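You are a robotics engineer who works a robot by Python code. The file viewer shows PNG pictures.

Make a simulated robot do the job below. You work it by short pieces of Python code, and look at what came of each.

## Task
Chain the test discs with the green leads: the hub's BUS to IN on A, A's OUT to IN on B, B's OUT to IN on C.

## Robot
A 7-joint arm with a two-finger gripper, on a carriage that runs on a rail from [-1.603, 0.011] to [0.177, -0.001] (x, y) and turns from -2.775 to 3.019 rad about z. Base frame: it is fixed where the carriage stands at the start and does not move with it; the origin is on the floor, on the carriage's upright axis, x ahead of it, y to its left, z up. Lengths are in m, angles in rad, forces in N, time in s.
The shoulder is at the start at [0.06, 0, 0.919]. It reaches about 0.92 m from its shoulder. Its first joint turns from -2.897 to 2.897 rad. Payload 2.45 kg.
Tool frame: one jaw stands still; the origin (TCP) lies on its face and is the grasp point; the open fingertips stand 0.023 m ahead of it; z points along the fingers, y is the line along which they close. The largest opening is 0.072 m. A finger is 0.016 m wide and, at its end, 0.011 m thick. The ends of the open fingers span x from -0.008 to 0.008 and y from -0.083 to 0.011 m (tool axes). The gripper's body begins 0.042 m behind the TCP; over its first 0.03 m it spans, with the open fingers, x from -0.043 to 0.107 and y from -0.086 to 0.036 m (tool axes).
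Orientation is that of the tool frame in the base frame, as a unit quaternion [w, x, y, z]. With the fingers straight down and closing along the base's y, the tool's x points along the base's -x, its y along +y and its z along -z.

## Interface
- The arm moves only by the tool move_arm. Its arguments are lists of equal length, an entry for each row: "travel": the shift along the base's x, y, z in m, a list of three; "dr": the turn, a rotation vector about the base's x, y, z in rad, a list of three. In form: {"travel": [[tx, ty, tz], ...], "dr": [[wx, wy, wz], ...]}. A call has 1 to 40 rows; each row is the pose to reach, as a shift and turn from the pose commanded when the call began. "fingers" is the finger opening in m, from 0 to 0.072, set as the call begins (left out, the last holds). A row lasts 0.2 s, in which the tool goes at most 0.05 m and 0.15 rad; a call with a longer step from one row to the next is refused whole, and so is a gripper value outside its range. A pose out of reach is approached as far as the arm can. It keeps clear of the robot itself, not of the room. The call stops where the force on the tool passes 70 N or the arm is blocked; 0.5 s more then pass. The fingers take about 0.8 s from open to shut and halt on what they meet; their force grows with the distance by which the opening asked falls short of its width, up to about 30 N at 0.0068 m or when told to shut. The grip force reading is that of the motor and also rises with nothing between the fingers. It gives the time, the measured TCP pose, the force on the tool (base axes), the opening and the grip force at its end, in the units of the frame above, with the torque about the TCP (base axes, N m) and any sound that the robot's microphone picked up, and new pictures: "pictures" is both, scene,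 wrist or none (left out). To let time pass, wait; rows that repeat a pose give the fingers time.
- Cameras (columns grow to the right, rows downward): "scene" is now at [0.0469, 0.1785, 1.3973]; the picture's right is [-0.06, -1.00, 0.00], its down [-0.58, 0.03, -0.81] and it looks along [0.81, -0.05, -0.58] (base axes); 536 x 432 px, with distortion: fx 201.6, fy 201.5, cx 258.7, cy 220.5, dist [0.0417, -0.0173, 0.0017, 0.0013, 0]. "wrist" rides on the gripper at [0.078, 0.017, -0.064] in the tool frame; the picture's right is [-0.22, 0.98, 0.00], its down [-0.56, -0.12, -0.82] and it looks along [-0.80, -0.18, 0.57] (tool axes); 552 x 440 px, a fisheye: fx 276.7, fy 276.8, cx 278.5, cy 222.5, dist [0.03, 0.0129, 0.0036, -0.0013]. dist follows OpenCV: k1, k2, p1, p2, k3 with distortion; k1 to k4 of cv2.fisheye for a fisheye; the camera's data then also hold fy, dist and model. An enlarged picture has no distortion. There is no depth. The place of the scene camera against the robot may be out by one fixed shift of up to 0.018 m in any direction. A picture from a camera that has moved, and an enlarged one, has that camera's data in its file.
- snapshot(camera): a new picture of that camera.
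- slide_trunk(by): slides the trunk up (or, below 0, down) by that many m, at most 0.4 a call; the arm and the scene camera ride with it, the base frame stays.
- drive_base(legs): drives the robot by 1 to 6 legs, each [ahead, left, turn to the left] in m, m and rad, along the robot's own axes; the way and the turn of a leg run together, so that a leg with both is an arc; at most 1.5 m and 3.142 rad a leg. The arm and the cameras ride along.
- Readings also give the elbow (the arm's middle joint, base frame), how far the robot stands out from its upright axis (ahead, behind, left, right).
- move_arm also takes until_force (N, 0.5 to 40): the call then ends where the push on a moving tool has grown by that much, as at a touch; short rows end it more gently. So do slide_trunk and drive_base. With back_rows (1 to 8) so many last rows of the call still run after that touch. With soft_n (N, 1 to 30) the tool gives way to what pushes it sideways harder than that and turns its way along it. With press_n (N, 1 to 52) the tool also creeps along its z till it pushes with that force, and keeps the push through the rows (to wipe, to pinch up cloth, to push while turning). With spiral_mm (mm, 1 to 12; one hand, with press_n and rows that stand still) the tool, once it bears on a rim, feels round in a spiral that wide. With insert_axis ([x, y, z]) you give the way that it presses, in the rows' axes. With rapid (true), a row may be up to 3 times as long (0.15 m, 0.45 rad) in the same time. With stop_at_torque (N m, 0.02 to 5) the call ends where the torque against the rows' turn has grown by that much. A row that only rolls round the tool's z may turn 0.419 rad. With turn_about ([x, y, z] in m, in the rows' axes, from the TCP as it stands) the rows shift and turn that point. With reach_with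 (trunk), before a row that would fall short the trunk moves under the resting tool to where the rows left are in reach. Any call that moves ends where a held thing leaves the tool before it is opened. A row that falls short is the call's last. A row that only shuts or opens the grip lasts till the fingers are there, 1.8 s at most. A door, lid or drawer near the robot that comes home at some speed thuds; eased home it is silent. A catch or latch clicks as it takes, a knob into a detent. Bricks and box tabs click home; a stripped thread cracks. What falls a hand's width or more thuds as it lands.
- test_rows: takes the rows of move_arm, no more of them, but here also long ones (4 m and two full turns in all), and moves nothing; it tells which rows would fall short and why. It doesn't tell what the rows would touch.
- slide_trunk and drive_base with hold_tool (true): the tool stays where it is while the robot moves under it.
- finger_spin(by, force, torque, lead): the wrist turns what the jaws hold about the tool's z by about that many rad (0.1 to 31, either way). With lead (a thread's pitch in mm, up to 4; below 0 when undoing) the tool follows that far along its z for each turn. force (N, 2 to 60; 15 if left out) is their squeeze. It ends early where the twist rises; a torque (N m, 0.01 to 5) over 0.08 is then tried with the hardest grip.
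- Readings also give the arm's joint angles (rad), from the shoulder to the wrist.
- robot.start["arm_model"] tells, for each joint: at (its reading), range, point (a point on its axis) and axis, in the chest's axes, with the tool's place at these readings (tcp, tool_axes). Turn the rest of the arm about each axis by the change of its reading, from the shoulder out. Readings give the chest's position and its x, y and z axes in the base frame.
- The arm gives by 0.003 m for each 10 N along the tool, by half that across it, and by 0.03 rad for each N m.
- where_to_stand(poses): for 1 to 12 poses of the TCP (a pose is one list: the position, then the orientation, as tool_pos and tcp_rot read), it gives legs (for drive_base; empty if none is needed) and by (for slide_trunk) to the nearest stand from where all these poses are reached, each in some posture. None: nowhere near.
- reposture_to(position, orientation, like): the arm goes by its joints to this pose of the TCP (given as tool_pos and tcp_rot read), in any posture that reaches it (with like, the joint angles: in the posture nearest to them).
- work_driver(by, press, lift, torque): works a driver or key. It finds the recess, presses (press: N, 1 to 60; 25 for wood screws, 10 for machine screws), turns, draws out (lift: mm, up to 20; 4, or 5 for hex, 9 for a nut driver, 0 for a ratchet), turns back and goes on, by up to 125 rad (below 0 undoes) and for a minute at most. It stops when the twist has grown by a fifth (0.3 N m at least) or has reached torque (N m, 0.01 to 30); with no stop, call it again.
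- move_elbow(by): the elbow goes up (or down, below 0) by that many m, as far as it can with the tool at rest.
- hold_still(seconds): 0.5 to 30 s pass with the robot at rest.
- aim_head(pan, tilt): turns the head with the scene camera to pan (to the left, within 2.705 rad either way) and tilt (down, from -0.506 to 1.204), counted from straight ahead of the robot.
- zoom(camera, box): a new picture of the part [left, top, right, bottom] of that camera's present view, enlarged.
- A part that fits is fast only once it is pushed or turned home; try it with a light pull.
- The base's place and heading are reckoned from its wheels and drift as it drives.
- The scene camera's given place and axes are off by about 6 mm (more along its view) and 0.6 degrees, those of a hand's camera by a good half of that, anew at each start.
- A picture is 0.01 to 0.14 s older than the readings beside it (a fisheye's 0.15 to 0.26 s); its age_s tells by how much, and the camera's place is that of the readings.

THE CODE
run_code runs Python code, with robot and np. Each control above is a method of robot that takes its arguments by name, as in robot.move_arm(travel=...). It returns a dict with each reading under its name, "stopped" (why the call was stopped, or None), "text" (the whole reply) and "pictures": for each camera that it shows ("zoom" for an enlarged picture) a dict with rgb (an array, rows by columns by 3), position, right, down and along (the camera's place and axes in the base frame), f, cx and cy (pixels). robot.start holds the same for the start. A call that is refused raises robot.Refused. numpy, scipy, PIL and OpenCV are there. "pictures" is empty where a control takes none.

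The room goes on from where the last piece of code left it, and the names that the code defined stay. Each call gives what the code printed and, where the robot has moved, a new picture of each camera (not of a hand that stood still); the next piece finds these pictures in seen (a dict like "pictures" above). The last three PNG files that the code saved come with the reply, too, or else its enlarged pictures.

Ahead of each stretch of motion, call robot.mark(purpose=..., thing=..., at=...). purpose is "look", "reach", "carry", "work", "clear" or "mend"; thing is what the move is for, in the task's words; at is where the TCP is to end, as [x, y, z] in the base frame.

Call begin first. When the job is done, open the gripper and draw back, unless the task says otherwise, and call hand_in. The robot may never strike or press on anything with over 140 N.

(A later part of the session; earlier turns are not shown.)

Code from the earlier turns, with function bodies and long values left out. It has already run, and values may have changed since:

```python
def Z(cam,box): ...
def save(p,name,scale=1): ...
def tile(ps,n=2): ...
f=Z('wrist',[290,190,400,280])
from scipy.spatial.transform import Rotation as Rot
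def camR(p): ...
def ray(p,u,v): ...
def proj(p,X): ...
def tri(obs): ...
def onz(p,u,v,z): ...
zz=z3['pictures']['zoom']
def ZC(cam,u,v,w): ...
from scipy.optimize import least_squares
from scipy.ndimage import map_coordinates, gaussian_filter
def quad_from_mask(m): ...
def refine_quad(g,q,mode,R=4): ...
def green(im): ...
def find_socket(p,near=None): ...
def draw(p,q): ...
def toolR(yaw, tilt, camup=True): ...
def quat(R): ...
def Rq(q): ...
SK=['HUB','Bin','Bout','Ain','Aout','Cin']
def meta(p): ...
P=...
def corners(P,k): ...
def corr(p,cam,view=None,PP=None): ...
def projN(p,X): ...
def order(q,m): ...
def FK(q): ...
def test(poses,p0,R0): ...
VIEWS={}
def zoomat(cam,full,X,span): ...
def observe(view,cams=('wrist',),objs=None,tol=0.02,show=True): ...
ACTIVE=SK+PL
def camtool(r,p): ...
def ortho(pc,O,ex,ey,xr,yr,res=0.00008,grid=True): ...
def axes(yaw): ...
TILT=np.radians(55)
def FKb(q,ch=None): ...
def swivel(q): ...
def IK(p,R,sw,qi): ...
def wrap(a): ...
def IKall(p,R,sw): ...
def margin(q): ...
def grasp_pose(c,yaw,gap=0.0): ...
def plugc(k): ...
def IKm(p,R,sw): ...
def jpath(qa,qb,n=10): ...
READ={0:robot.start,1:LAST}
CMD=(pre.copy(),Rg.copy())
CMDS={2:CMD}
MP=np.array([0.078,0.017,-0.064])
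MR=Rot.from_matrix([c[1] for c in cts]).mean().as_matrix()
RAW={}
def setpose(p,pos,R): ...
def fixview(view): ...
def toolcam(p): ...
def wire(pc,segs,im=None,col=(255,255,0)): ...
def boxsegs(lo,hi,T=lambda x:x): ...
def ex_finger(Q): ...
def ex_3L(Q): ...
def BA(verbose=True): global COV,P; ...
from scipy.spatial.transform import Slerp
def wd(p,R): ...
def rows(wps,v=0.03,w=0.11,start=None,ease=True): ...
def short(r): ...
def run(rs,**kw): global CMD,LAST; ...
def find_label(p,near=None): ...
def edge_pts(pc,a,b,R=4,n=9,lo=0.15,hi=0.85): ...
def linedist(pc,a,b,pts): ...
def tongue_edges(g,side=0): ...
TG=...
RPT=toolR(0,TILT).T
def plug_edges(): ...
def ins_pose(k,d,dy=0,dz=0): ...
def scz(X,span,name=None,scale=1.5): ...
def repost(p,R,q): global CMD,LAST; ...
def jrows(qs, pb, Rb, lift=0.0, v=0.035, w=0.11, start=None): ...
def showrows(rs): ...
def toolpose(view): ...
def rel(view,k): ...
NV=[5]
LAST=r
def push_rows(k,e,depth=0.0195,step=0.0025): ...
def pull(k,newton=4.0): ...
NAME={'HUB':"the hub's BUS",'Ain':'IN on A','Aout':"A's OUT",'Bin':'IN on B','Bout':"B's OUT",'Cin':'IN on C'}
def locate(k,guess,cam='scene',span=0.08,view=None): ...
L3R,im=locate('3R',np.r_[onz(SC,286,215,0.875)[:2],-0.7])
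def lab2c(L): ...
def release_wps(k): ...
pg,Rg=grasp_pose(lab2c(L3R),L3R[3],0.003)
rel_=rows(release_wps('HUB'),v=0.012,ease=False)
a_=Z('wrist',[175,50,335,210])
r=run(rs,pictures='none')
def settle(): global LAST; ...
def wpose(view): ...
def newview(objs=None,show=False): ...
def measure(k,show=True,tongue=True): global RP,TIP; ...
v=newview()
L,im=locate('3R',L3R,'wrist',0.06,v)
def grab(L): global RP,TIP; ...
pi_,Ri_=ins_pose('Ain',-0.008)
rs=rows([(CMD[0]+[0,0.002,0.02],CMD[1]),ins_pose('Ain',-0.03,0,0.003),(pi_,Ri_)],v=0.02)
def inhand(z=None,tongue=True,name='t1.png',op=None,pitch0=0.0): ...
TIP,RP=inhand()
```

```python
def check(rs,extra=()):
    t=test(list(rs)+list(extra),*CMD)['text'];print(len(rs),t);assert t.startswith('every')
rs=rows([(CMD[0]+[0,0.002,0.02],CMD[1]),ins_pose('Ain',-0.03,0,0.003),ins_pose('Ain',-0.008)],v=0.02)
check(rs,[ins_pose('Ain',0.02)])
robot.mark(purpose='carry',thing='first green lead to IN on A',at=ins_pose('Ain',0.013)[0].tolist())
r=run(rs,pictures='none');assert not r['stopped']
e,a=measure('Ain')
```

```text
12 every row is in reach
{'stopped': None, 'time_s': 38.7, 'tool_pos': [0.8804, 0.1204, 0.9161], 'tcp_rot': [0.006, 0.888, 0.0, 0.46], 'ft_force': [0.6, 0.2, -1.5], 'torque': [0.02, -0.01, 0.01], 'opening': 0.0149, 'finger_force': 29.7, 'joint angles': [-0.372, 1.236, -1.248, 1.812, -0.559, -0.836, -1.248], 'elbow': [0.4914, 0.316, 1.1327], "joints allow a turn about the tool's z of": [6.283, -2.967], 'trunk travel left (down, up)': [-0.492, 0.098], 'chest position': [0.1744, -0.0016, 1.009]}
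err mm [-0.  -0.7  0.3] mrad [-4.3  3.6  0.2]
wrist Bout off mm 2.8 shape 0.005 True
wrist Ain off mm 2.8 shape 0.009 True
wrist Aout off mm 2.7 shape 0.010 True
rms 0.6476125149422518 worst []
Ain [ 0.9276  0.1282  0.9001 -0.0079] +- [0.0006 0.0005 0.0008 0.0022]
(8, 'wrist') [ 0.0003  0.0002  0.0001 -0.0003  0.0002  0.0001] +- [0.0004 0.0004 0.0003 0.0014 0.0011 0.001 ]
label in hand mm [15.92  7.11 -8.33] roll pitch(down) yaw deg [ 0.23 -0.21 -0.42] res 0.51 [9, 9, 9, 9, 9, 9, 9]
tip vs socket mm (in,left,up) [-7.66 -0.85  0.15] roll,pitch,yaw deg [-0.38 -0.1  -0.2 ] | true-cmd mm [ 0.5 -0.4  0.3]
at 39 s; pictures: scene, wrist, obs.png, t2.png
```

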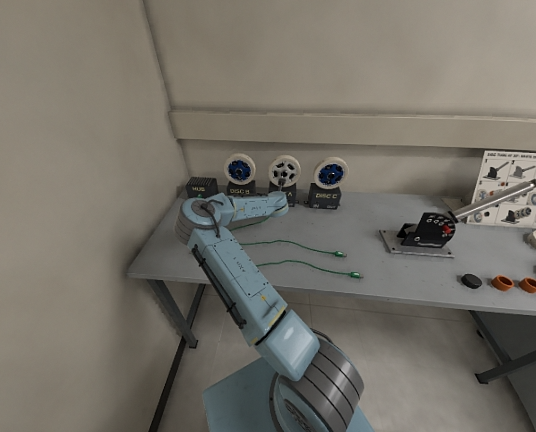

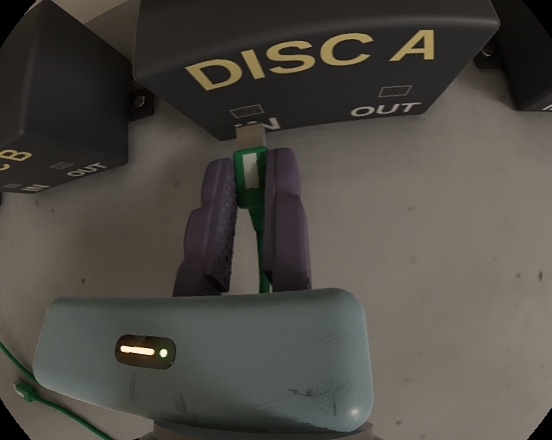

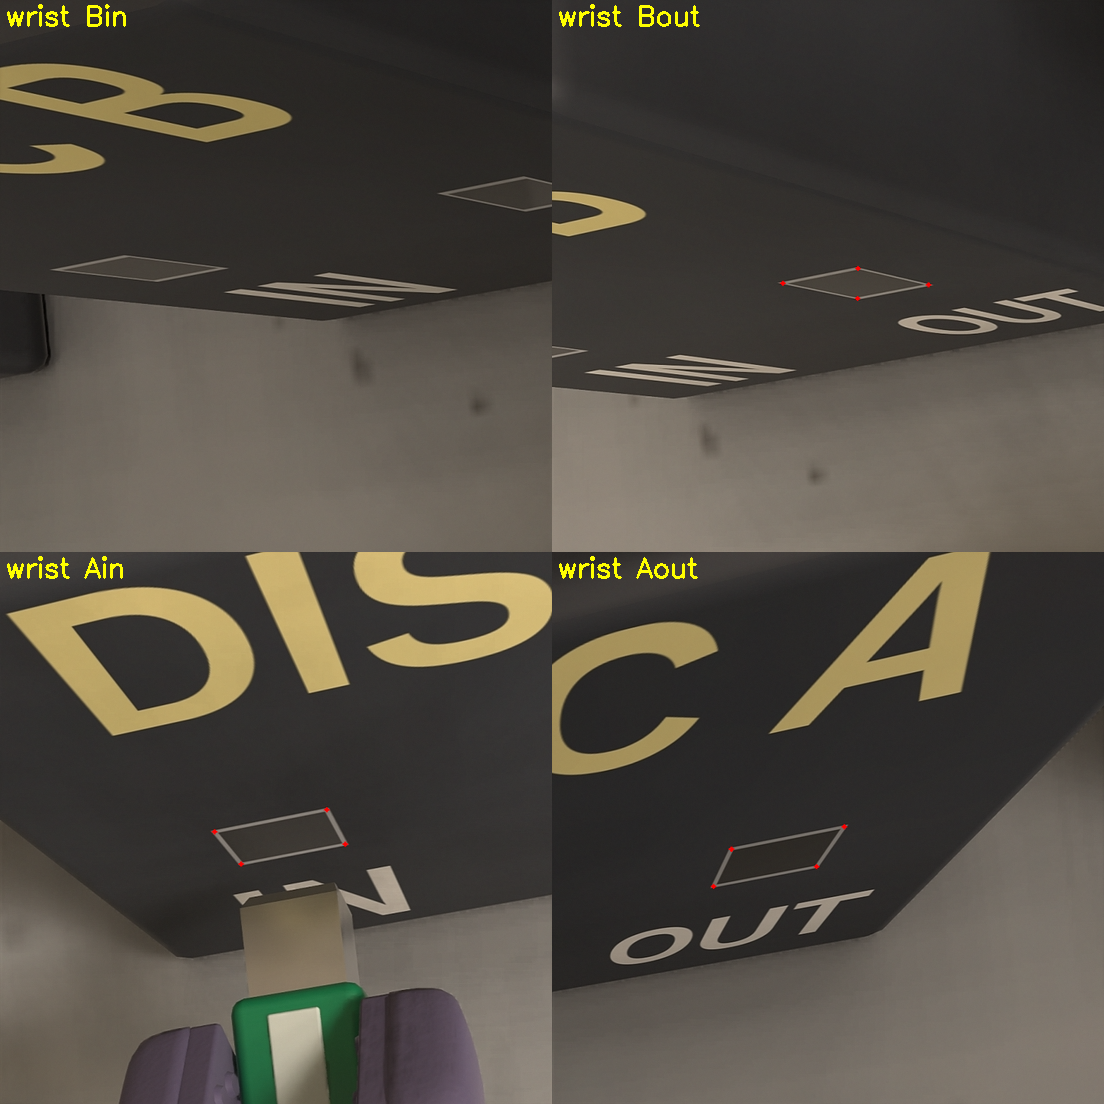

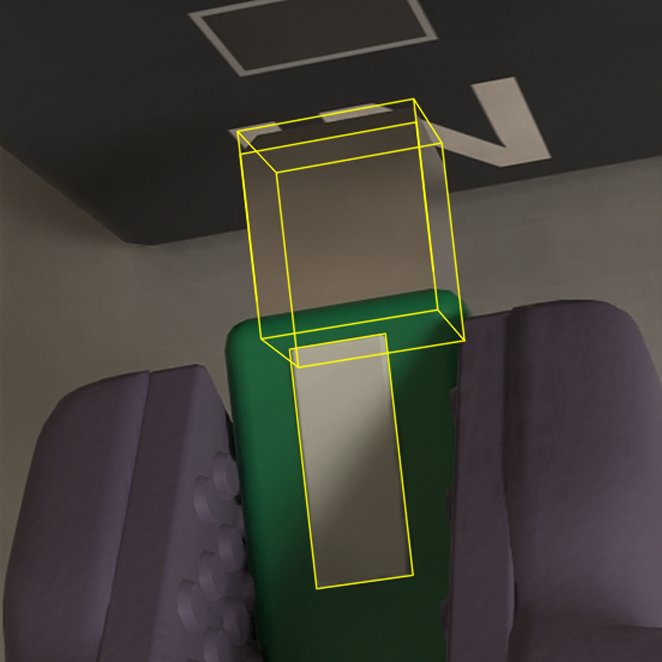

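```python
fw0=dict(f);setpose(fw0,*wpose(0))
Xd,er=tri([(corr(zz,'scene',0),152,67),(corr(fw0,'wrist',0),932-552,541)]);print('disc A centre',Xd,er)
assert Xd[0]>0.932
def insert(k,e):
    robot.mark(purpose='work',thing='plug into '+NAME[k],at=ins_pose(k,0.013)[0].tolist())
    r=run(push_rows(k,e,0.019),until_force=22,pictures='none')
    d=np.array(r['tool_pos'])+Rq(r['tcp_rot'])@TIP-P[k][:3];print('tip depth by reading',d)
    ims=[Z('wrist',[195,100,305,210])]
    if r.get('heard') and d[0]>0.01 and not r['stopped']:
        pull(k);ims.append(Z('wrist',[195,100,305,210]))
    save(tile(ims),'t1.png')
insert('Ain',e)
```

```text
disc A centre [0.9477 0.0941 1.0286] [np.float64(0.0004761874272846425), np.float64(0.00047618742728436554)]
{'stopped': None, 'time_s': 41.6, 'tool_pos': [0.9023, 0.1206, 0.9168], 'tcp_rot': [0.005, 0.889, 0.003, 0.459], 'ft_force': [-15.8, -0.5, 1.2], 'torque': [0.04, 0.17, 0.11], 'opening': 0.0149, 'finger_force': 29.2, 'joint angles': [-0.328, 1.241, -1.227, 1.723, -0.62, -0.798, -1.21], 'elbow': [0.5067, 0.3, 1.1266], "joints allow a turn about the tool's z of": [6.283, -2.967], 'trunk travel left (down, up)': [-0.492, 0.098], 'chest position': [0.1731, -0.0013, 1.0075], 'heard': 'snap'}
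err mm [-4.8 -1.2  1.1] mrad [-5.3  6.3  6.4]
tip depth by reading [ 0.0136 -0.0008  0.0006]
{'stopped': None, 'time_s': 42.7, 'tool_pos': [0.9022, 0.1207, 0.9166], 'tcp_rot': [0.005, 0.887, 0.001, 0.461], 'ft_force': [-3.4, 0.2, 1.2], 'mean force': [-3.32, 0.01, 1.55], 'torque': [0.02, -0.06, 0.03], 'opening': 0.0149, 'finger_force': 30.3, 'joint angles': [-0.332, 1.243, -1.23, 1.73, -0.604, -0.798, -1.218], 'elbow': [0.5034, 0.3021, 1.1303], "joints allow a turn about the tool's z of": [6.283, -2.967], 'trunk travel left (down, up)': [-0.492, 0.098], 'chest position': [0.1735, -0.0023, 1.008]}
err mm [ 1.3 -1.1  0.9] mrad [-3.5  0.9  2.9]
tip depth by reading [ 0.0136 -0.0008  0.0006]
at 43 s; pictures: scene, wrist, t1.png
```

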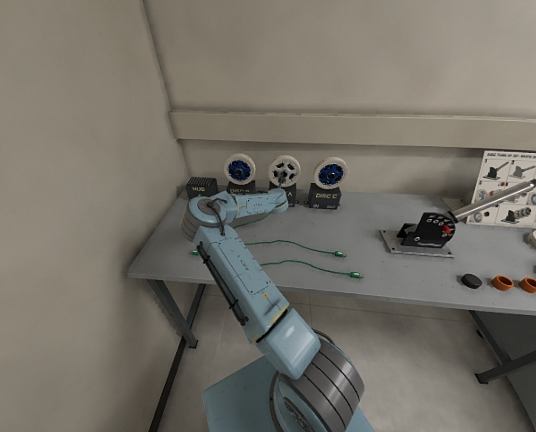

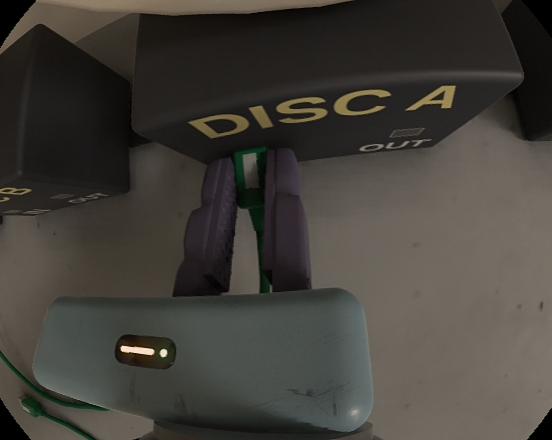

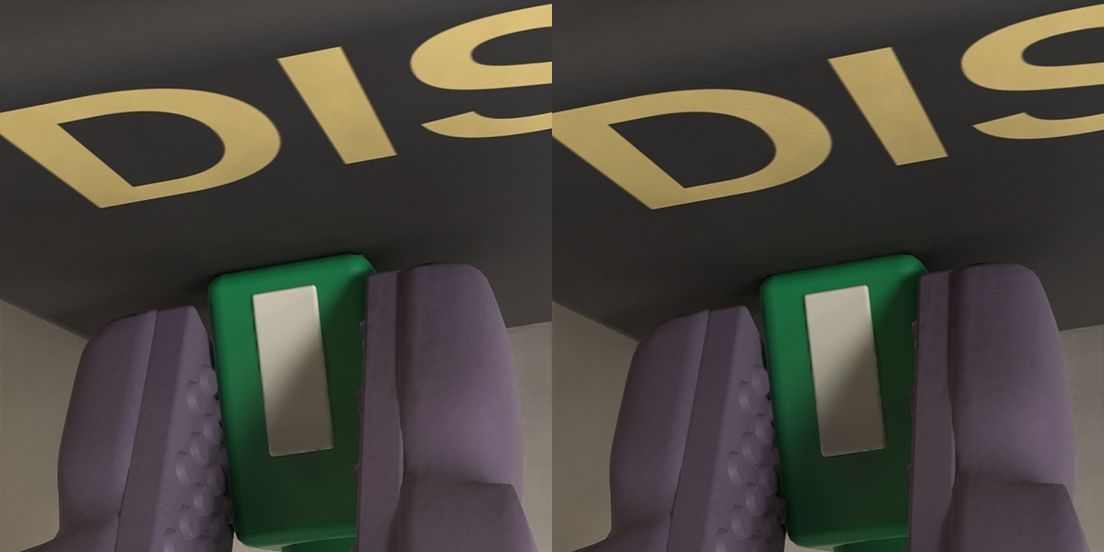

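```python
r=pull('Ain',4.5)
L2R,im=locate('2R',P['2R']);L1R,im2=locate('1R',P['1R']);L1L,im3=locate('1L',P['1L'])
save(tile([Z('wrist',[195,100,305,210]),im,im2,im3]),'t1.png')
pg,Rg=grasp_pose(lab2c(L2R),L2R[3],0.003);fw=axes(L2R[3])[0];pre=pg+[0,0,0.035]-fw*0.008
for sw in (0,.25,.5,.75,1.): print(sw,IKm(pre,Rg,sw),IKm(*ins_pose('Aout',0),sw))
print(swivel(np.array(LAST['joint angles'])))
rel_=rows(release_wps('Ain'),v=0.012,ease=False)
rs=rows([(np.array([0.82,0.09,0.965]),toolR(-0.25,TILT)),(np.array([0.67,-0.09,0.945]),toolR(-1.45,TILT)),(pre,Rg)],v=0.036,w=0.125,start=rel_[-1])
print(len(rs),test(rel_+rs+[(pg,Rg),(pg+[0,0,0.04],Rg),ins_pose('Aout',-0.04,0,0.01),ins_pose('Aout',0.02)],*CMD)['text'])
```

```text
{'stopped': None, 'time_s': 43.8, 'tool_pos': [0.9019, 0.1208, 0.9163], 'tcp_rot': [0.006, 0.886, -0.001, 0.464], 'ft_force': [8.6, -0.4, 3.4], 'mean force': [8.37, -1.03, 2.21], 'torque': [-0.01, -0.22, -0.11], 'opening': 0.0149, 'finger_force': 30.0, 'joint angles': [-0.337, 1.248, -1.234, 1.737, -0.585, -0.798, -1.225], 'elbow': [0.5014, 0.3077, 1.1267], "joints allow a turn about the tool's z of": [6.283, -2.967], 'trunk travel left (down, up)': [-0.492, 0.098], 'chest position': [0.1743, -0.0018, 1.0094]}
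err mm [ 3.5 -1.   0.6] mrad [-3.4 -5.4 -1.5]
tip depth by reading [ 0.0135 -0.0008  0.0006]
2R [ 0.6464 -0.1275  0.8747 -1.6972] label size mm [np.float64(6.26), np.float64(14.99)] skew deg 2.0
1R [ 0.5599 -0.1629  0.8747 -1.6419] label size mm [np.float64(6.2), np.float64(14.97)] skew deg -0.5
no label
0 [ 0.5044  0.6521 -0.0002  2.1126 -1.527   1.252  -0.7755] None
0.25 [ 0.1979  0.691  -0.3987  2.1125 -1.2852  0.9981 -0.8247] [ 0.2519  0.7976 -0.3531  1.813  -0.1588 -0.4818 -2.5389]
0.5 [-0.0443  0.7959 -0.7353  2.1125 -0.9817  0.7789 -0.9726] [ 0.0461  0.8839 -0.6687  1.813  -0.4023 -0.5853 -2.0675]
0.75 [-0.2085  0.9444 -0.9994  2.1124 -0.5682  0.6226 -1.2736] [-0.1044  1.0105 -0.9349  1.813  -0.5074 -0.734  -1.7031]
1.0 [-0.3101  1.118  -1.2096  2.1123 -0.0585  0.5779 -1.7335] [-0.2036  1.1629 -1.1593  1.8129 -0.5202 -0.9037 -1.4073]
1.1087961835209026
18 every row is in reach
at 44 s; pictures: scene, wrist, t1.png
```

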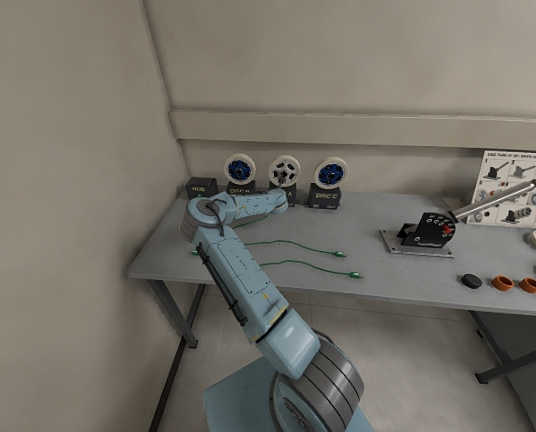

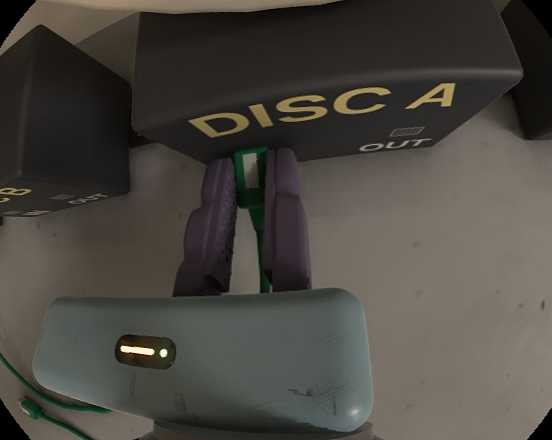

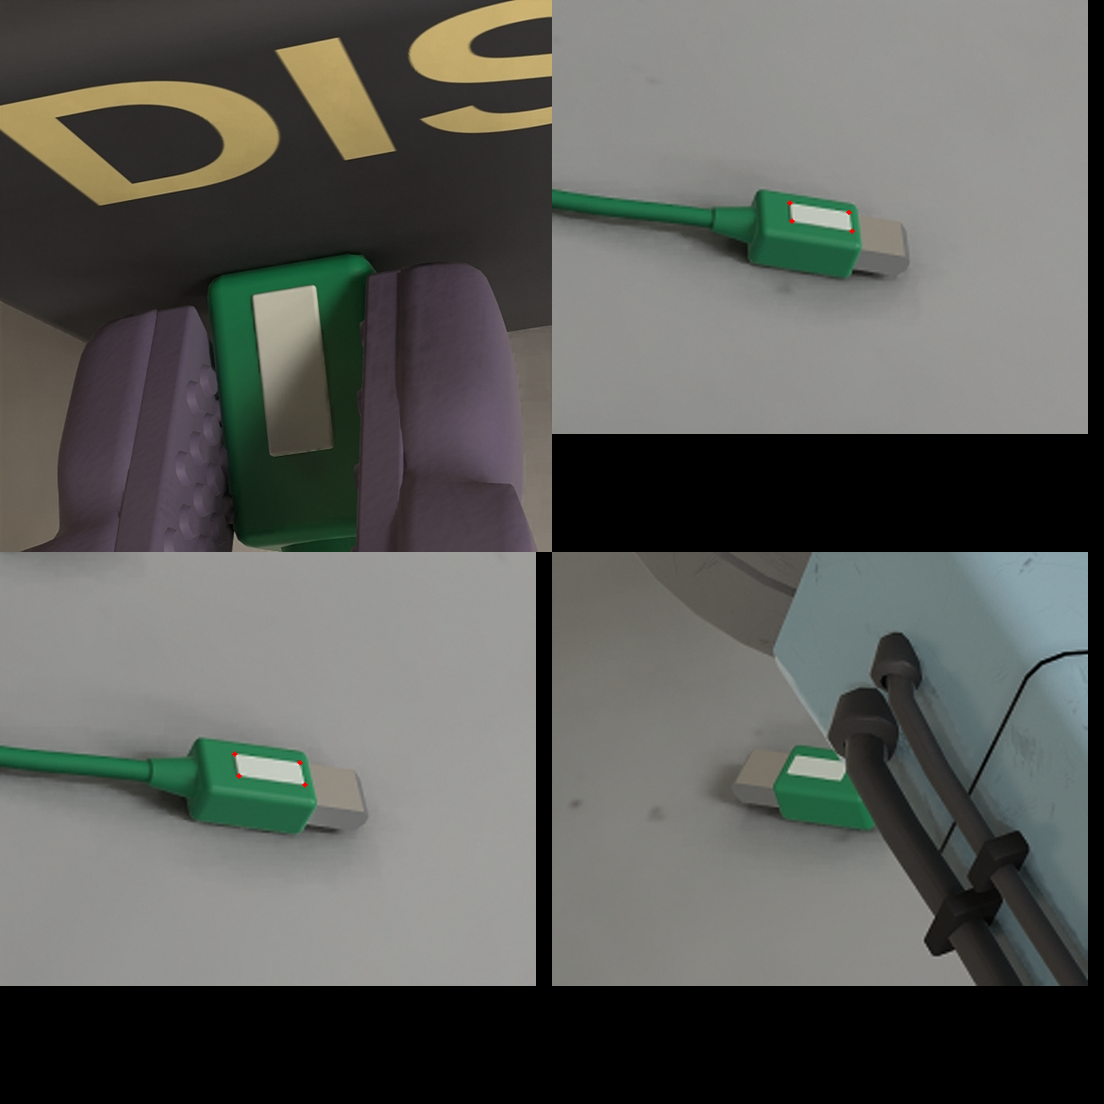

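```python
robot.mark(purpose='clear',thing="plug in IN on A",at=rel_[-1][0].tolist())
r=run([CMD]+rel_,fingers=0.028,pictures='none');assert not r['stopped']
a_=Z('wrist',[175,50,335,210]);b_=robot.snapshot(camera='wrist')['pictures']['wrist']
ACTIVE.remove('Ain')
robot.mark(purpose='reach',thing='right plug of the second green lead',at=pg.tolist())
r=run(rs,pictures='none');assert not r['stopped']
v=newview(['1R','2R','Cin','Aout']);BA(['2R','1R','zl',(v,'wrist')]);L,im=locate('2R',L2R,'wrist',0.06,v)
print('true-cmd',toolpose(v)[0]-CMD[0])
save(tile([a_,im,b_]),'t1.png')
```

```text
{'stopped': None, 'time_s': 45.9, 'tool_pos': [0.8676, 0.1173, 0.9453], 'tcp_rot': [0.007, 0.887, -0.002, 0.462], 'ft_force': [-0.2, -0.4, -0.3], 'torque': [0.0, -0.01, -0.03], 'opening': 0.0275, 'finger_force': 0.1, 'joint angles': [-0.396, 1.166, -1.271, 1.854, -0.616, -0.831, -1.25], 'elbow': [0.4781, 0.3121, 1.1578], "joints allow a turn about the tool's z of": [6.283, -2.967], 'trunk travel left (down, up)': [-0.492, 0.098], 'chest position': [0.174, -0.0017, 1.0094]}
err mm [-0.8 -0.8 -0.4] mrad [-4.2 -0.9 -4.2]
{'stopped': None, 'time_s': 50.0, 'tool_pos': [0.6384, -0.1025, 0.9168], 'tcp_rot': [-0.345, -0.586, 0.665, -0.307], 'ft_force': [-0.6, -0.8, 0.0], 'torque': [0.04, 0.02, -0.02], 'opening': 0.0275, 'finger_force': 0.0, 'joint angles': [-0.145, 0.869, -0.885, 2.117, -0.784, 0.682, -1.101], 'elbow': [0.497, 0.213, 1.2516], "joints allow a turn about the tool's z of": [6.109, -2.094], 'trunk travel left (down, up)': [-0.492, 0.098], 'chest position': [0.1738, -0.0017, 1.0091]}
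err mm [-0.2 -0.3  0. ] mrad [-1.2 -3.9  2.3]
wrist 1R off mm 0.8 shape 0.015 True
wrist 2R off mm 0.7 shape 0.007 True
rms 0.6820840565939729 worst []
2R [ 0.6467 -0.1274  0.8746 -1.6888] +- [0.0006 0.0005 0.0008 0.0041]
1R [ 0.5603 -0.1627  0.8747 -1.643 ] +- [0.0007 0.0005 0.0008 0.0041]
zl [0.8746] +- [0.0008]
(9, 'wrist') [ 0.0004 -0.0001 -0.0001  0.0004 -0.      0.0008] +- [0.0004 0.0005 0.0004 0.0014 0.0014 0.0012]
2R [ 0.6468 -0.1274  0.8746 -1.691 ] label size mm [np.float64(6.05), np.float64(14.98)] skew deg -0.2
true-cmd [-0.0008 -0.0005  0.0004]
at 50 s; pictures: scene, wrist, t1.png
```

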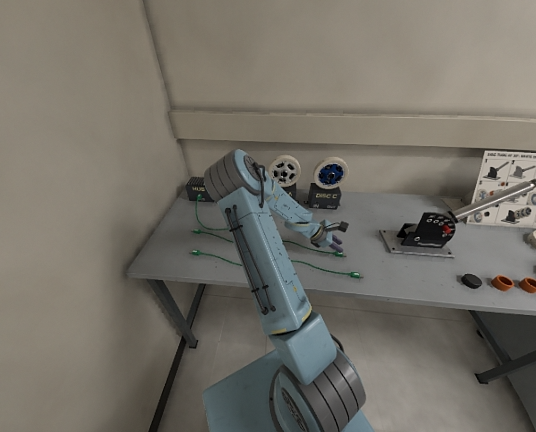

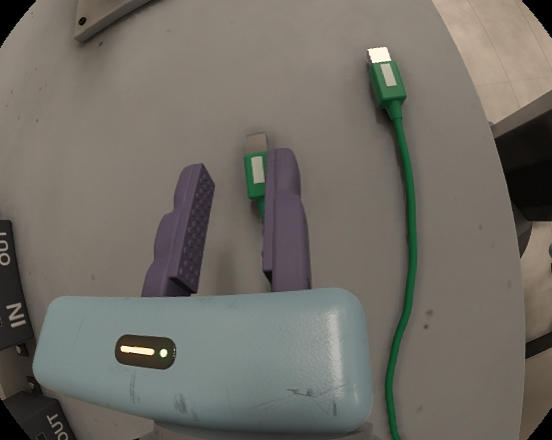

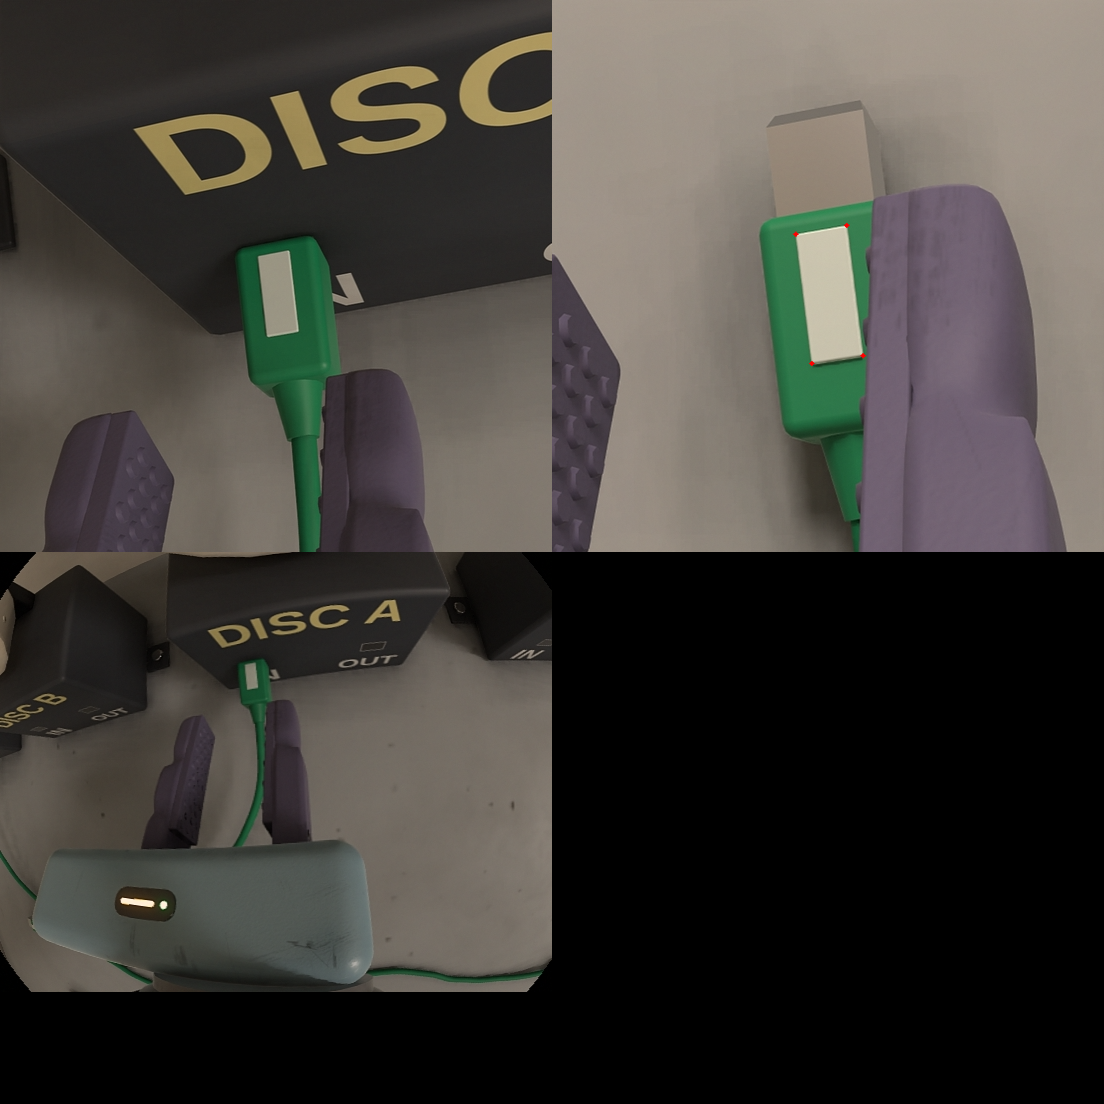

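```python
def lab2c(L):
    fw,lf,up=axes(L[3]);return L[:3]-0.0038*fw-0.0077*up
ACTIVE.remove('2R')
grab(L)
def carry_rows(k,mid_z=0.93):
    p0,R0=CMD;p1,R1=ins_pose(k,-0.04,0,0.005);S=Slerp([0,1],Rot.from_matrix([R0,R1]))
    a=p0+(p1-p0)*0.03;a[2]=p0[2]+0.022
    m=(p0+p1)/2+[-0.02,0,0];m[2]=mid_z
    return rows([(a,S(0.02).as_matrix()),(m,S(0.55).as_matrix()),(p1,R1),ins_pose(k,-0.008)],v=0.028,w=0.115)
rs=carry_rows('Aout');showrows(rs)
check(rs,[ins_pose('Aout',0.02)])
```

```text
{'stopped': None, 'time_s': 51.7, 'tool_pos': [0.6394, -0.1099, 0.8804], 'tcp_rot': [-0.346, -0.587, 0.665, -0.307], 'ft_force': [-0.4, 0.1, -0.4], 'torque': [0.03, -0.01, 0.02], 'opening': 0.0275, 'finger_force': 0.0, 'joint angles': [-0.106, 0.956, -0.852, 2.11, -0.761, 0.602, -1.026], 'elbow': [0.5185, 0.2144, 1.2215], "joints allow a turn about the tool's z of": [5.934, -2.269], 'trunk travel left (down, up)': [-0.492, 0.098], 'chest position': [0.174, -0.0017, 1.0091]}
err mm [ 0.6 -0.2 -0.8] mrad [-1.7 -1.9 -3.2]
{'stopped': None, 'time_s': 52.5, 'tool_pos': [0.6392, -0.1099, 0.8806], 'tcp_rot': [-0.344, -0.59, 0.662, -0.309], 'ft_force': [0.2, 0.5, -0.3], 'mean force': [0.34, -0.14, -0.16], 'torque': [0.01, -0.01, 0.01], 'opening': 0.0147, 'finger_force': 30.2, 'joint angles': [-0.11, 0.956, -0.855, 2.115, -0.766, 0.59, -1.021], 'elbow': [0.5179, 0.216, 1.2209], "joints allow a turn about the tool's z of": [5.934, -2.269], 'trunk travel left (down, up)': [-0.492, 0.098], 'chest position': [0.1739, -0.0018, 1.0091]}
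err mm [ 0.4 -0.2 -0.6] mrad [-1.8 -3.   6.9]
label in hand mm [17.03  7.86 -7.55] roll pitch(down) yaw deg [-0.51 -0.3   0.35] res 0.58 [9, 9, 9, 9, 7, 9, 9]
[ 0.642 -0.107  0.896] yaw -96 pitch -0 roll 0
[ 0.646 -0.104  0.904] yaw -94 pitch -0 roll 0
[ 0.651 -0.1    0.908] yaw -90 pitch -0 roll 0
[ 0.656 -0.095  0.912] yaw -86 pitch -0 roll 0
[ 0.662 -0.089  0.916] yaw -82 pitch -0 roll 0
[ 0.668 -0.082  0.92 ] yaw -77 pitch -0 roll 0
[ 0.676 -0.075  0.923] yaw -72 pitch -0 roll 0
[ 0.685 -0.065  0.926] yaw -66 pitch -0 roll 0
[ 0.694 -0.056  0.928] yaw -60 pitch -0 roll 0
[ 0.705 -0.045  0.929] yaw -53 pitch -0 roll 0
[ 0.717 -0.034  0.93 ] yaw -47 pitch -0 roll 0
[ 0.731 -0.022  0.93 ] yaw -40 pitch -0 roll 0
[ 0.746 -0.008  0.929] yaw -34 pitch -0 roll 0
[0.762 0.007 0.928] yaw -28 pitch -0 roll 0
[0.778 0.021 0.927] yaw -22 pitch -0 roll 0
[0.794 0.033 0.926] yaw -16 pitch -0 roll 0
[0.81  0.042 0.924] yaw -12 pitch -0 roll 0
[0.825 0.048 0.922] yaw -7 pitch -0 roll 0
[0.838 0.05  0.921] yaw -3 pitch -0 roll 0
[0.851 0.051 0.92 ] yaw -1 pitch -0 roll 1
[0.865 0.051 0.917] yaw -1 pitch -0 roll 1
[0.879 0.051 0.915] yaw -1 pitch -0 roll 1
22 every row is in reach
at 53 s; pictures: scene, wrist, t1.png
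```

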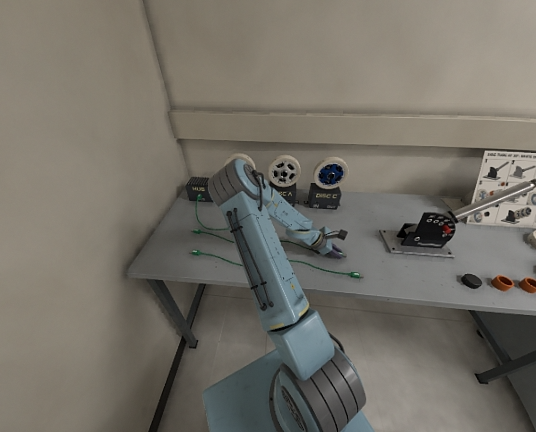

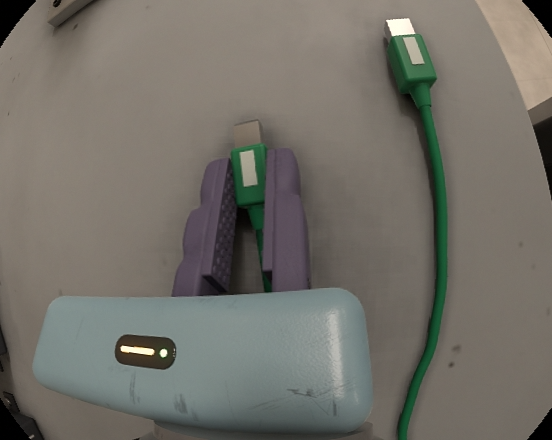

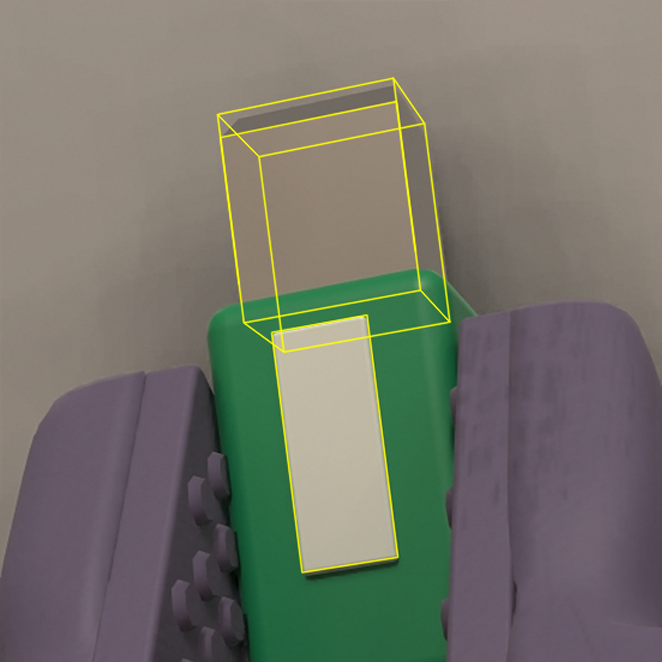

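```python
robot.mark(purpose='carry',thing="second green lead to A's OUT",at=ins_pose('Aout',0.013)[0].tolist())
r=run(rs,pictures='none');assert not r['stopped']
e,a=measure('Aout')
scz([0.75,0.3,0.87],0.6,'t1.png',1.6)
```

```text
{'stopped': None, 'time_s': 57.4, 'tool_pos': [0.8817, 0.0496, 0.9151], 'tcp_rot': [0.0, 0.889, -0.008, 0.458], 'ft_force': [-0.7, -0.4, 0.1], 'torque': [-0.01, 0.06, 0.03], 'opening': 0.0147, 'finger_force': 29.8, 'joint angles': [-0.264, 1.307, -1.337, 1.84, -0.473, -1.075, -1.169], 'elbow': [0.5271, 0.2866, 1.1059], "joints allow a turn about the tool's z of": [6.283, -2.793], 'trunk travel left (down, up)': [-0.492, 0.098], 'chest position': [0.1738, -0.0018, 1.0093]}
err mm [ 2.6 -1.2  0. ] mrad [-1.5  3.2 -0.8]
wrist Aout off mm 2.2 shape 0.007 True
wrist Cin off mm 2.3 shape 0.011 True
rms 0.6754917986073735 worst []
Aout [ 0.9271  0.0584  0.9002 -0.0075] +- [0.0005 0.0004 0.0007 0.0022]
(10, 'wrist') [ 0.0005 -0.0002 -0.     -0.      0.0001  0.0004] +- [0.0004 0.0004 0.0003 0.0014 0.0013 0.0011]
label in hand mm [16.56  7.2  -6.37] roll pitch(down) yaw deg [-1.19 -0.15  0.06] res 0.49 [9, 9, 9, 9, 9, 9, 9]
tip vs socket mm (in,left,up) [-6.51 -2.92  1.32] roll,pitch,yaw deg [-0.73  0.17 -0.22] | true-cmd mm [ 1.8 -2.   0.5]
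at 58 s; pictures: scene, wrist, obs.png, t2.png, t1.png
```

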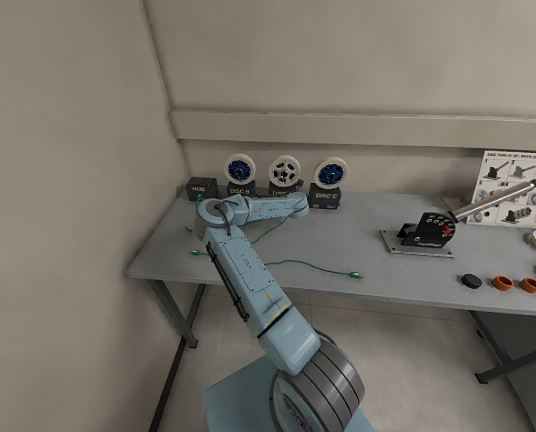

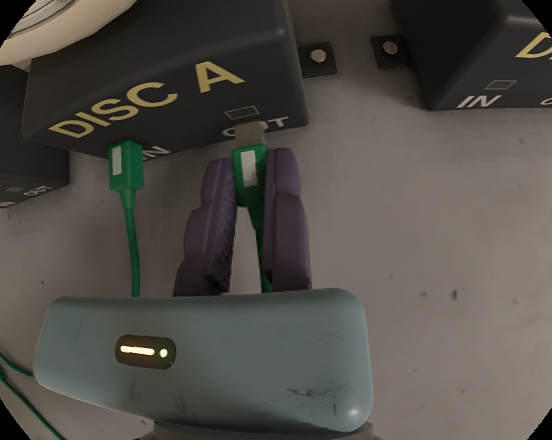

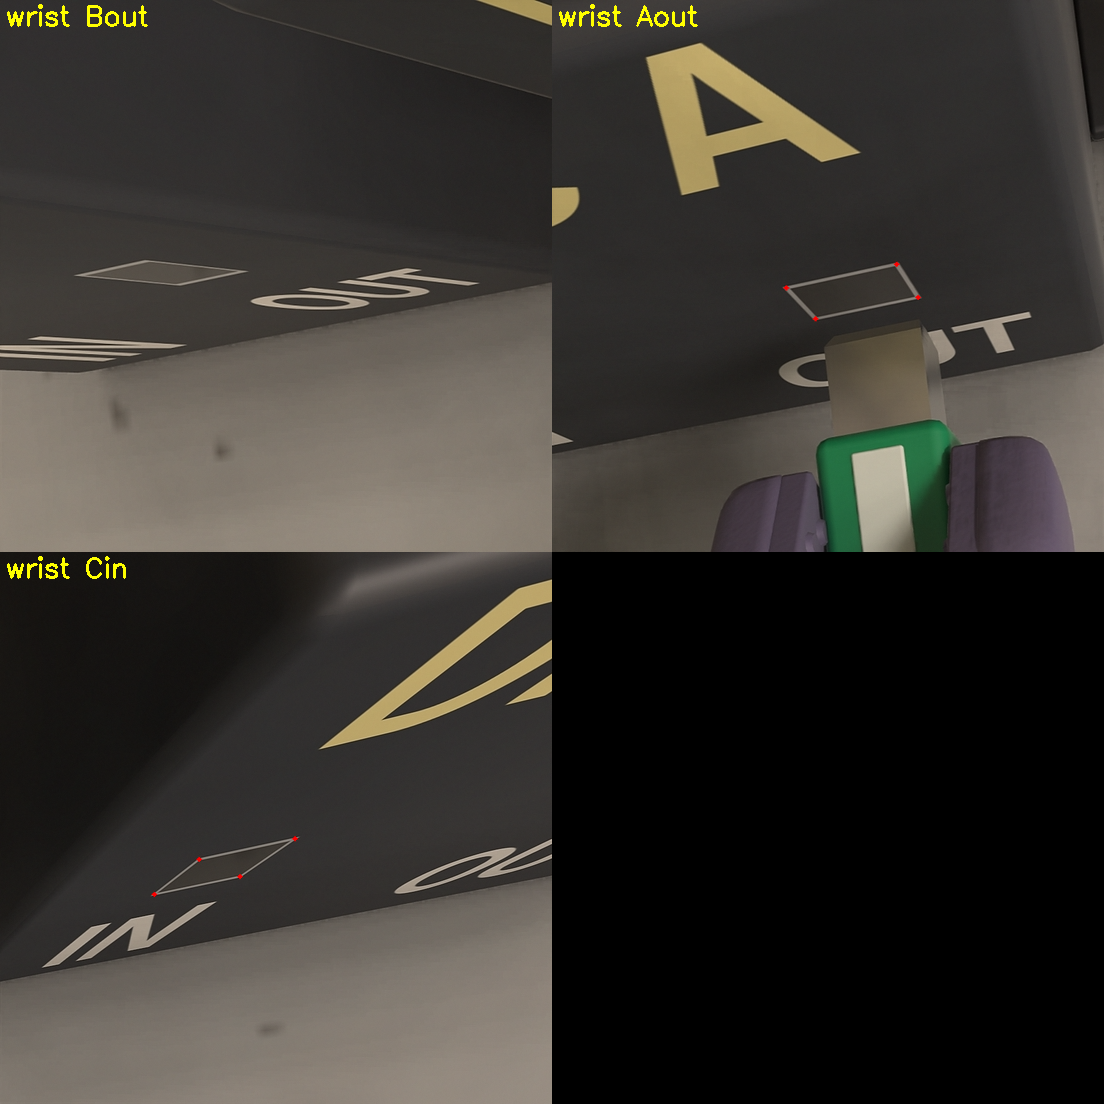

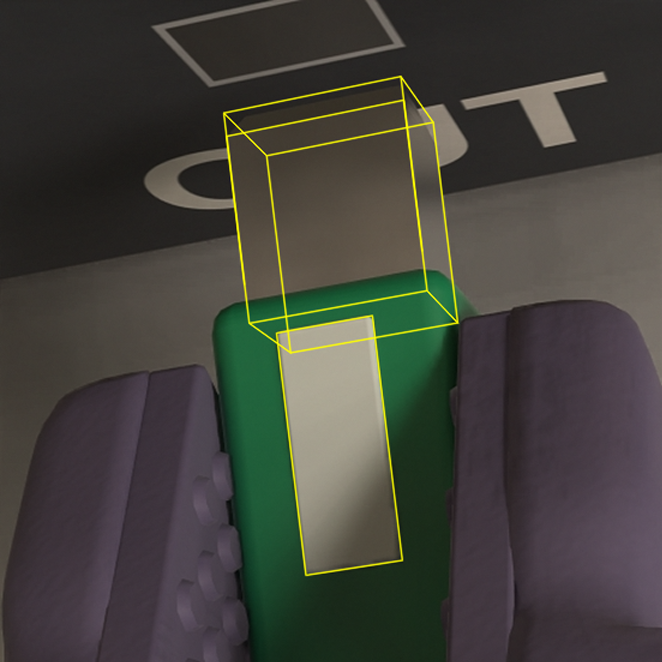

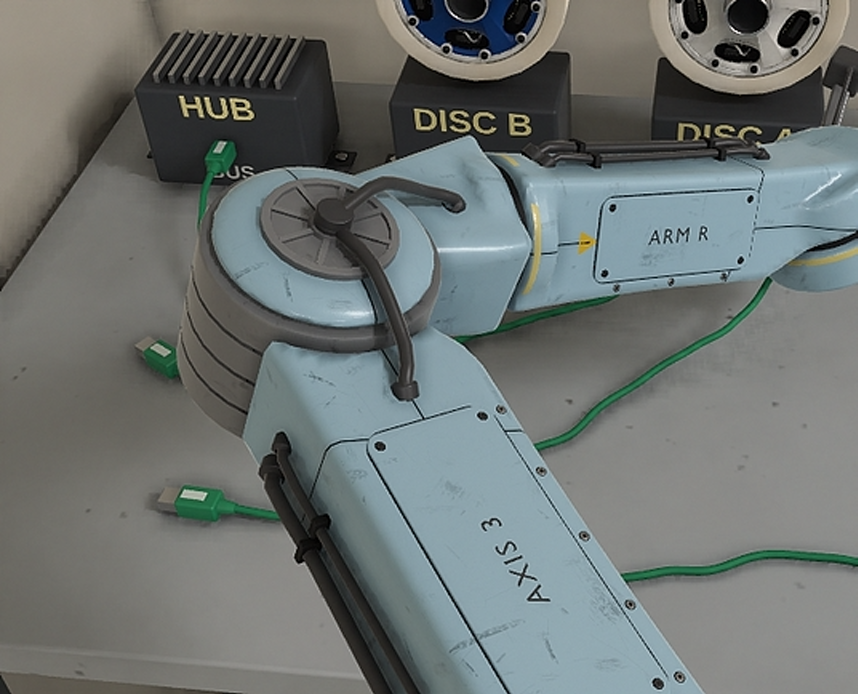

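```python
def ridge_pts(pc,a,b,R=6,n=9,lo=0.15,hi=0.85):
    g=gaussian_filter(pc['rgb'].astype(float).mean(2),0.7)
    u=projN(pc,np.array([a,b]));t=u[1]-u[0];t/=np.linalg.norm(t);nn=np.array([t[1],-t[0]]);o=np.linspace(-R,R,int(20*R)+1);out=[]
    for s in np.linspace(lo,hi,n):
        c=u[0]+(u[1]-u[0])*s;Pp=c+o[:,None]*nn;v=map_coordinates(g,[Pp[:,1],Pp[:,0]],order=1);w=v-np.median(v) if R>8 else v-max(v[0],v[-1]);m=w.max()
        w=np.clip(w-0.4*m,0,None)*(np.abs(o-o[w.argmax()])<5)
        if m>10: out.append(c+nn*(w@o)/w.sum())
    return np.array(out).reshape(-1,2)
def near_measure(k):
    settle();full=robot.snapshot(camera='wrist')['pictures']['wrist'];NV[0]+=1;v=NV[0];READ[v]=LAST;VIEWS[v,'wrist']=full;fixview(v)
    z=zoomat('wrist',full,P[k][:3],0.06);setpose(z,full['position'],camR(full));pc=corr(z,'wrist')
    C=corners(P,k);E=[(C[0],C[3],.2,.8),(C[0],C[1],.2,.7),(C[3],C[2],.2,.7)];d=np.zeros(3)
    for R_ in (16,6,6):
        pts=[ridge_pts(pc,a+d,b+d,R_,9,lo,hi) for a,b,lo,hi in E]
        s=least_squares(lambda d:np.concatenate([linedist(pc,a+d,b+d,pt)/.5 for (a,b,_,_),pt in zip(E,pts)]+[d/.0008]),d,x_scale=.001,loss='soft_l1');d=s.x
    p,R=toolpose(v);A=np.array(axes(P[k][3]));e=A@(p+R@TIP-P[k][:3]-d);print('tip vs socket mm',(e*1e3).round(2),'shift',(d*1e3).round(2),[len(x) for x in pts])
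    save(wire(pc,[(C[i]+d,C[i-1]+d) for i in range(4)]),'t2.png',1.3);return e
def lineup(k,e,d=-0.0045):
    fw,lf,up=axes(P[k][3]);p0,R0=CMD;p1=p0-lf*e[1]-up*e[2]+fw*(d-e[0])
    run([((p0+p1)/2,R0),(p1,R0)],pictures='none');return near_measure(k)
e=lineup('Aout',e)
```

```text
{'stopped': None, 'time_s': 58.5, 'tool_pos': [0.8822, 0.052, 0.9137], 'tcp_rot': [-0.001, 0.888, -0.007, 0.459], 'ft_force': [-0.3, 0.0, 0.0], 'torque': [-0.02, 0.0, -0.03], 'opening': 0.0147, 'finger_force': 29.5, 'joint angles': [-0.269, 1.311, -1.335, 1.836, -0.475, -1.065, -1.164], 'elbow': [0.5251, 0.2905, 1.1078], "joints allow a turn about the tool's z of": [6.283, -2.793], 'trunk travel left (down, up)': [-0.492, 0.098], 'chest position': [0.174, -0.0018, 1.0093]}
err mm [ 1.  -1.7 -0.1] mrad [-0.7  0.5  1.9]
tip vs socket mm [-5.41  0.85  0.97] shift [ 0.47  0.73 -0.25] [9, 9, 9]
at 59 s; pictures: scene, wrist, t2.png
```

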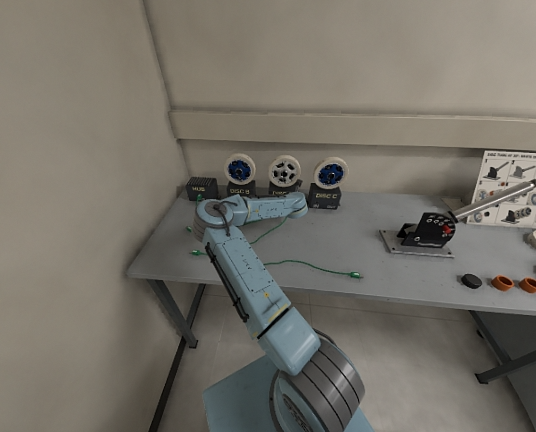

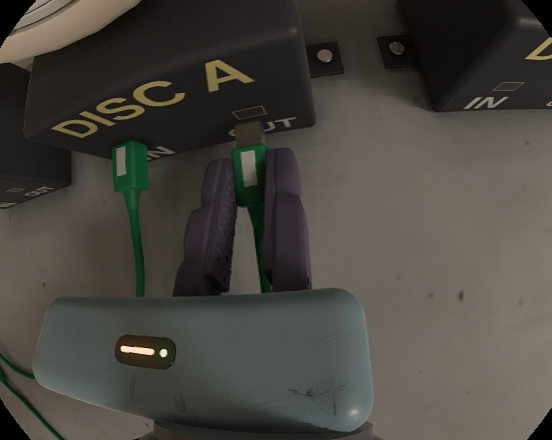

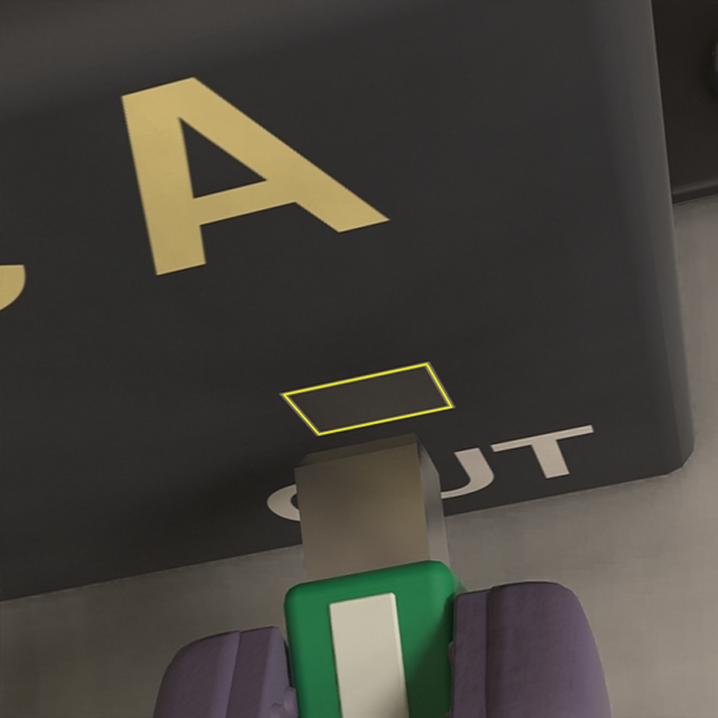

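```python
v=NV[0];observe(v,('wrist',),['Aout','Cin'],show=False,tol=0.008);fixview(v);BA(['Aout']);TIP,RP=inhand(name=None);e2,a=rel(v,'Aout')
assert np.abs(e2[1:]).max()<0.0013
def pull(k,newton=4.5):
    fw=axes(P[k][3])[0];F=-np.array(LAST.get('mean force',LAST['ft_force']))@fw;p0,R0=CMD;d=(F+newton)/3000
    robot.mark(purpose='work',thing='light pull on the plug in '+NAME[k],at=ins_pose(k,0.013)[0].tolist())
    r=run([(p0-fw*d*s,R0) for s in (0.5,0.85,1,1,1)],pictures='none')
    print('tip depth by reading',np.array(r['tool_pos'])+Rq(r['tcp_rot'])@TIP-P[k][:3]);return r
insert('Aout',e2*[1,0.7,0.8])
```

```text
wrist Aout off mm 1.5 shape 0.004 True
rms 0.671177737029374 worst []
Aout [ 0.9271  0.0585  0.9003 -0.0073] +- [0.0004 0.0004 0.0007 0.0021]
label in hand mm [16.48  7.14 -6.23] roll pitch(down) yaw deg [-1.02 -0.06  0.06] res 0.59 [9, 9, 9, 9, 9, 9, 9]
tip vs socket mm (in,left,up) [-5.39  0.85  0.8 ] roll,pitch,yaw deg [-0.54  0.23 -0.19] | true-cmd mm [ 1.  -1.   1.2]
{'stopped': None, 'time_s': 61.2, 'tool_pos': [0.9005, 0.0518, 0.9147], 'tcp_rot': [0.0, 0.889, -0.007, 0.457], 'ft_force': [-16.6, -0.7, 0.8], 'torque': [-0.01, 0.11, 0.1], 'opening': 0.0147, 'finger_force': 30.0, 'joint angles': [-0.236, 1.319, -1.326, 1.756, -0.518, -1.03, -1.134], 'elbow': [0.5337, 0.2808, 1.1009], "joints allow a turn about the tool's z of": [6.283, -2.967], 'trunk travel left (down, up)': [-0.492, 0.098], 'chest position': [0.1736, -0.001, 1.0088], 'heard': 'snap'}
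err mm [-5.1 -1.1  1.6] mrad [-2.4  5.   1. ]
tip depth by reading [ 0.0129 -0.      0.0003]
{'stopped': None, 'time_s': 62.3, 'tool_pos': [0.9003, 0.052, 0.9142], 'tcp_rot': [0.0, 0.887, -0.01, 0.462], 'ft_force': [6.4, -1.6, 3.2], 'mean force': [5.82, -1.64, 2.79], 'torque': [0.0, -0.23, -0.1], 'opening': 0.0147, 'finger_force': 30.2, 'joint angles': [-0.241, 1.321, -1.326, 1.77, -0.492, -1.03, -1.147], 'elbow': [0.5329, 0.2794, 1.0978], "joints allow a turn about the tool's z of": [6.283, -2.793], 'trunk travel left (down, up)': [-0.492, 0.098], 'chest position': [0.175, -0.0019, 1.0087]}
err mm [ 1.8 -1.   1.1] mrad [ 0.3 -5.7 -4.4]
tip depth by reading [ 0.0129 -0.      0.0003]
at 62 s; pictures: scene, wrist, t1.png
```

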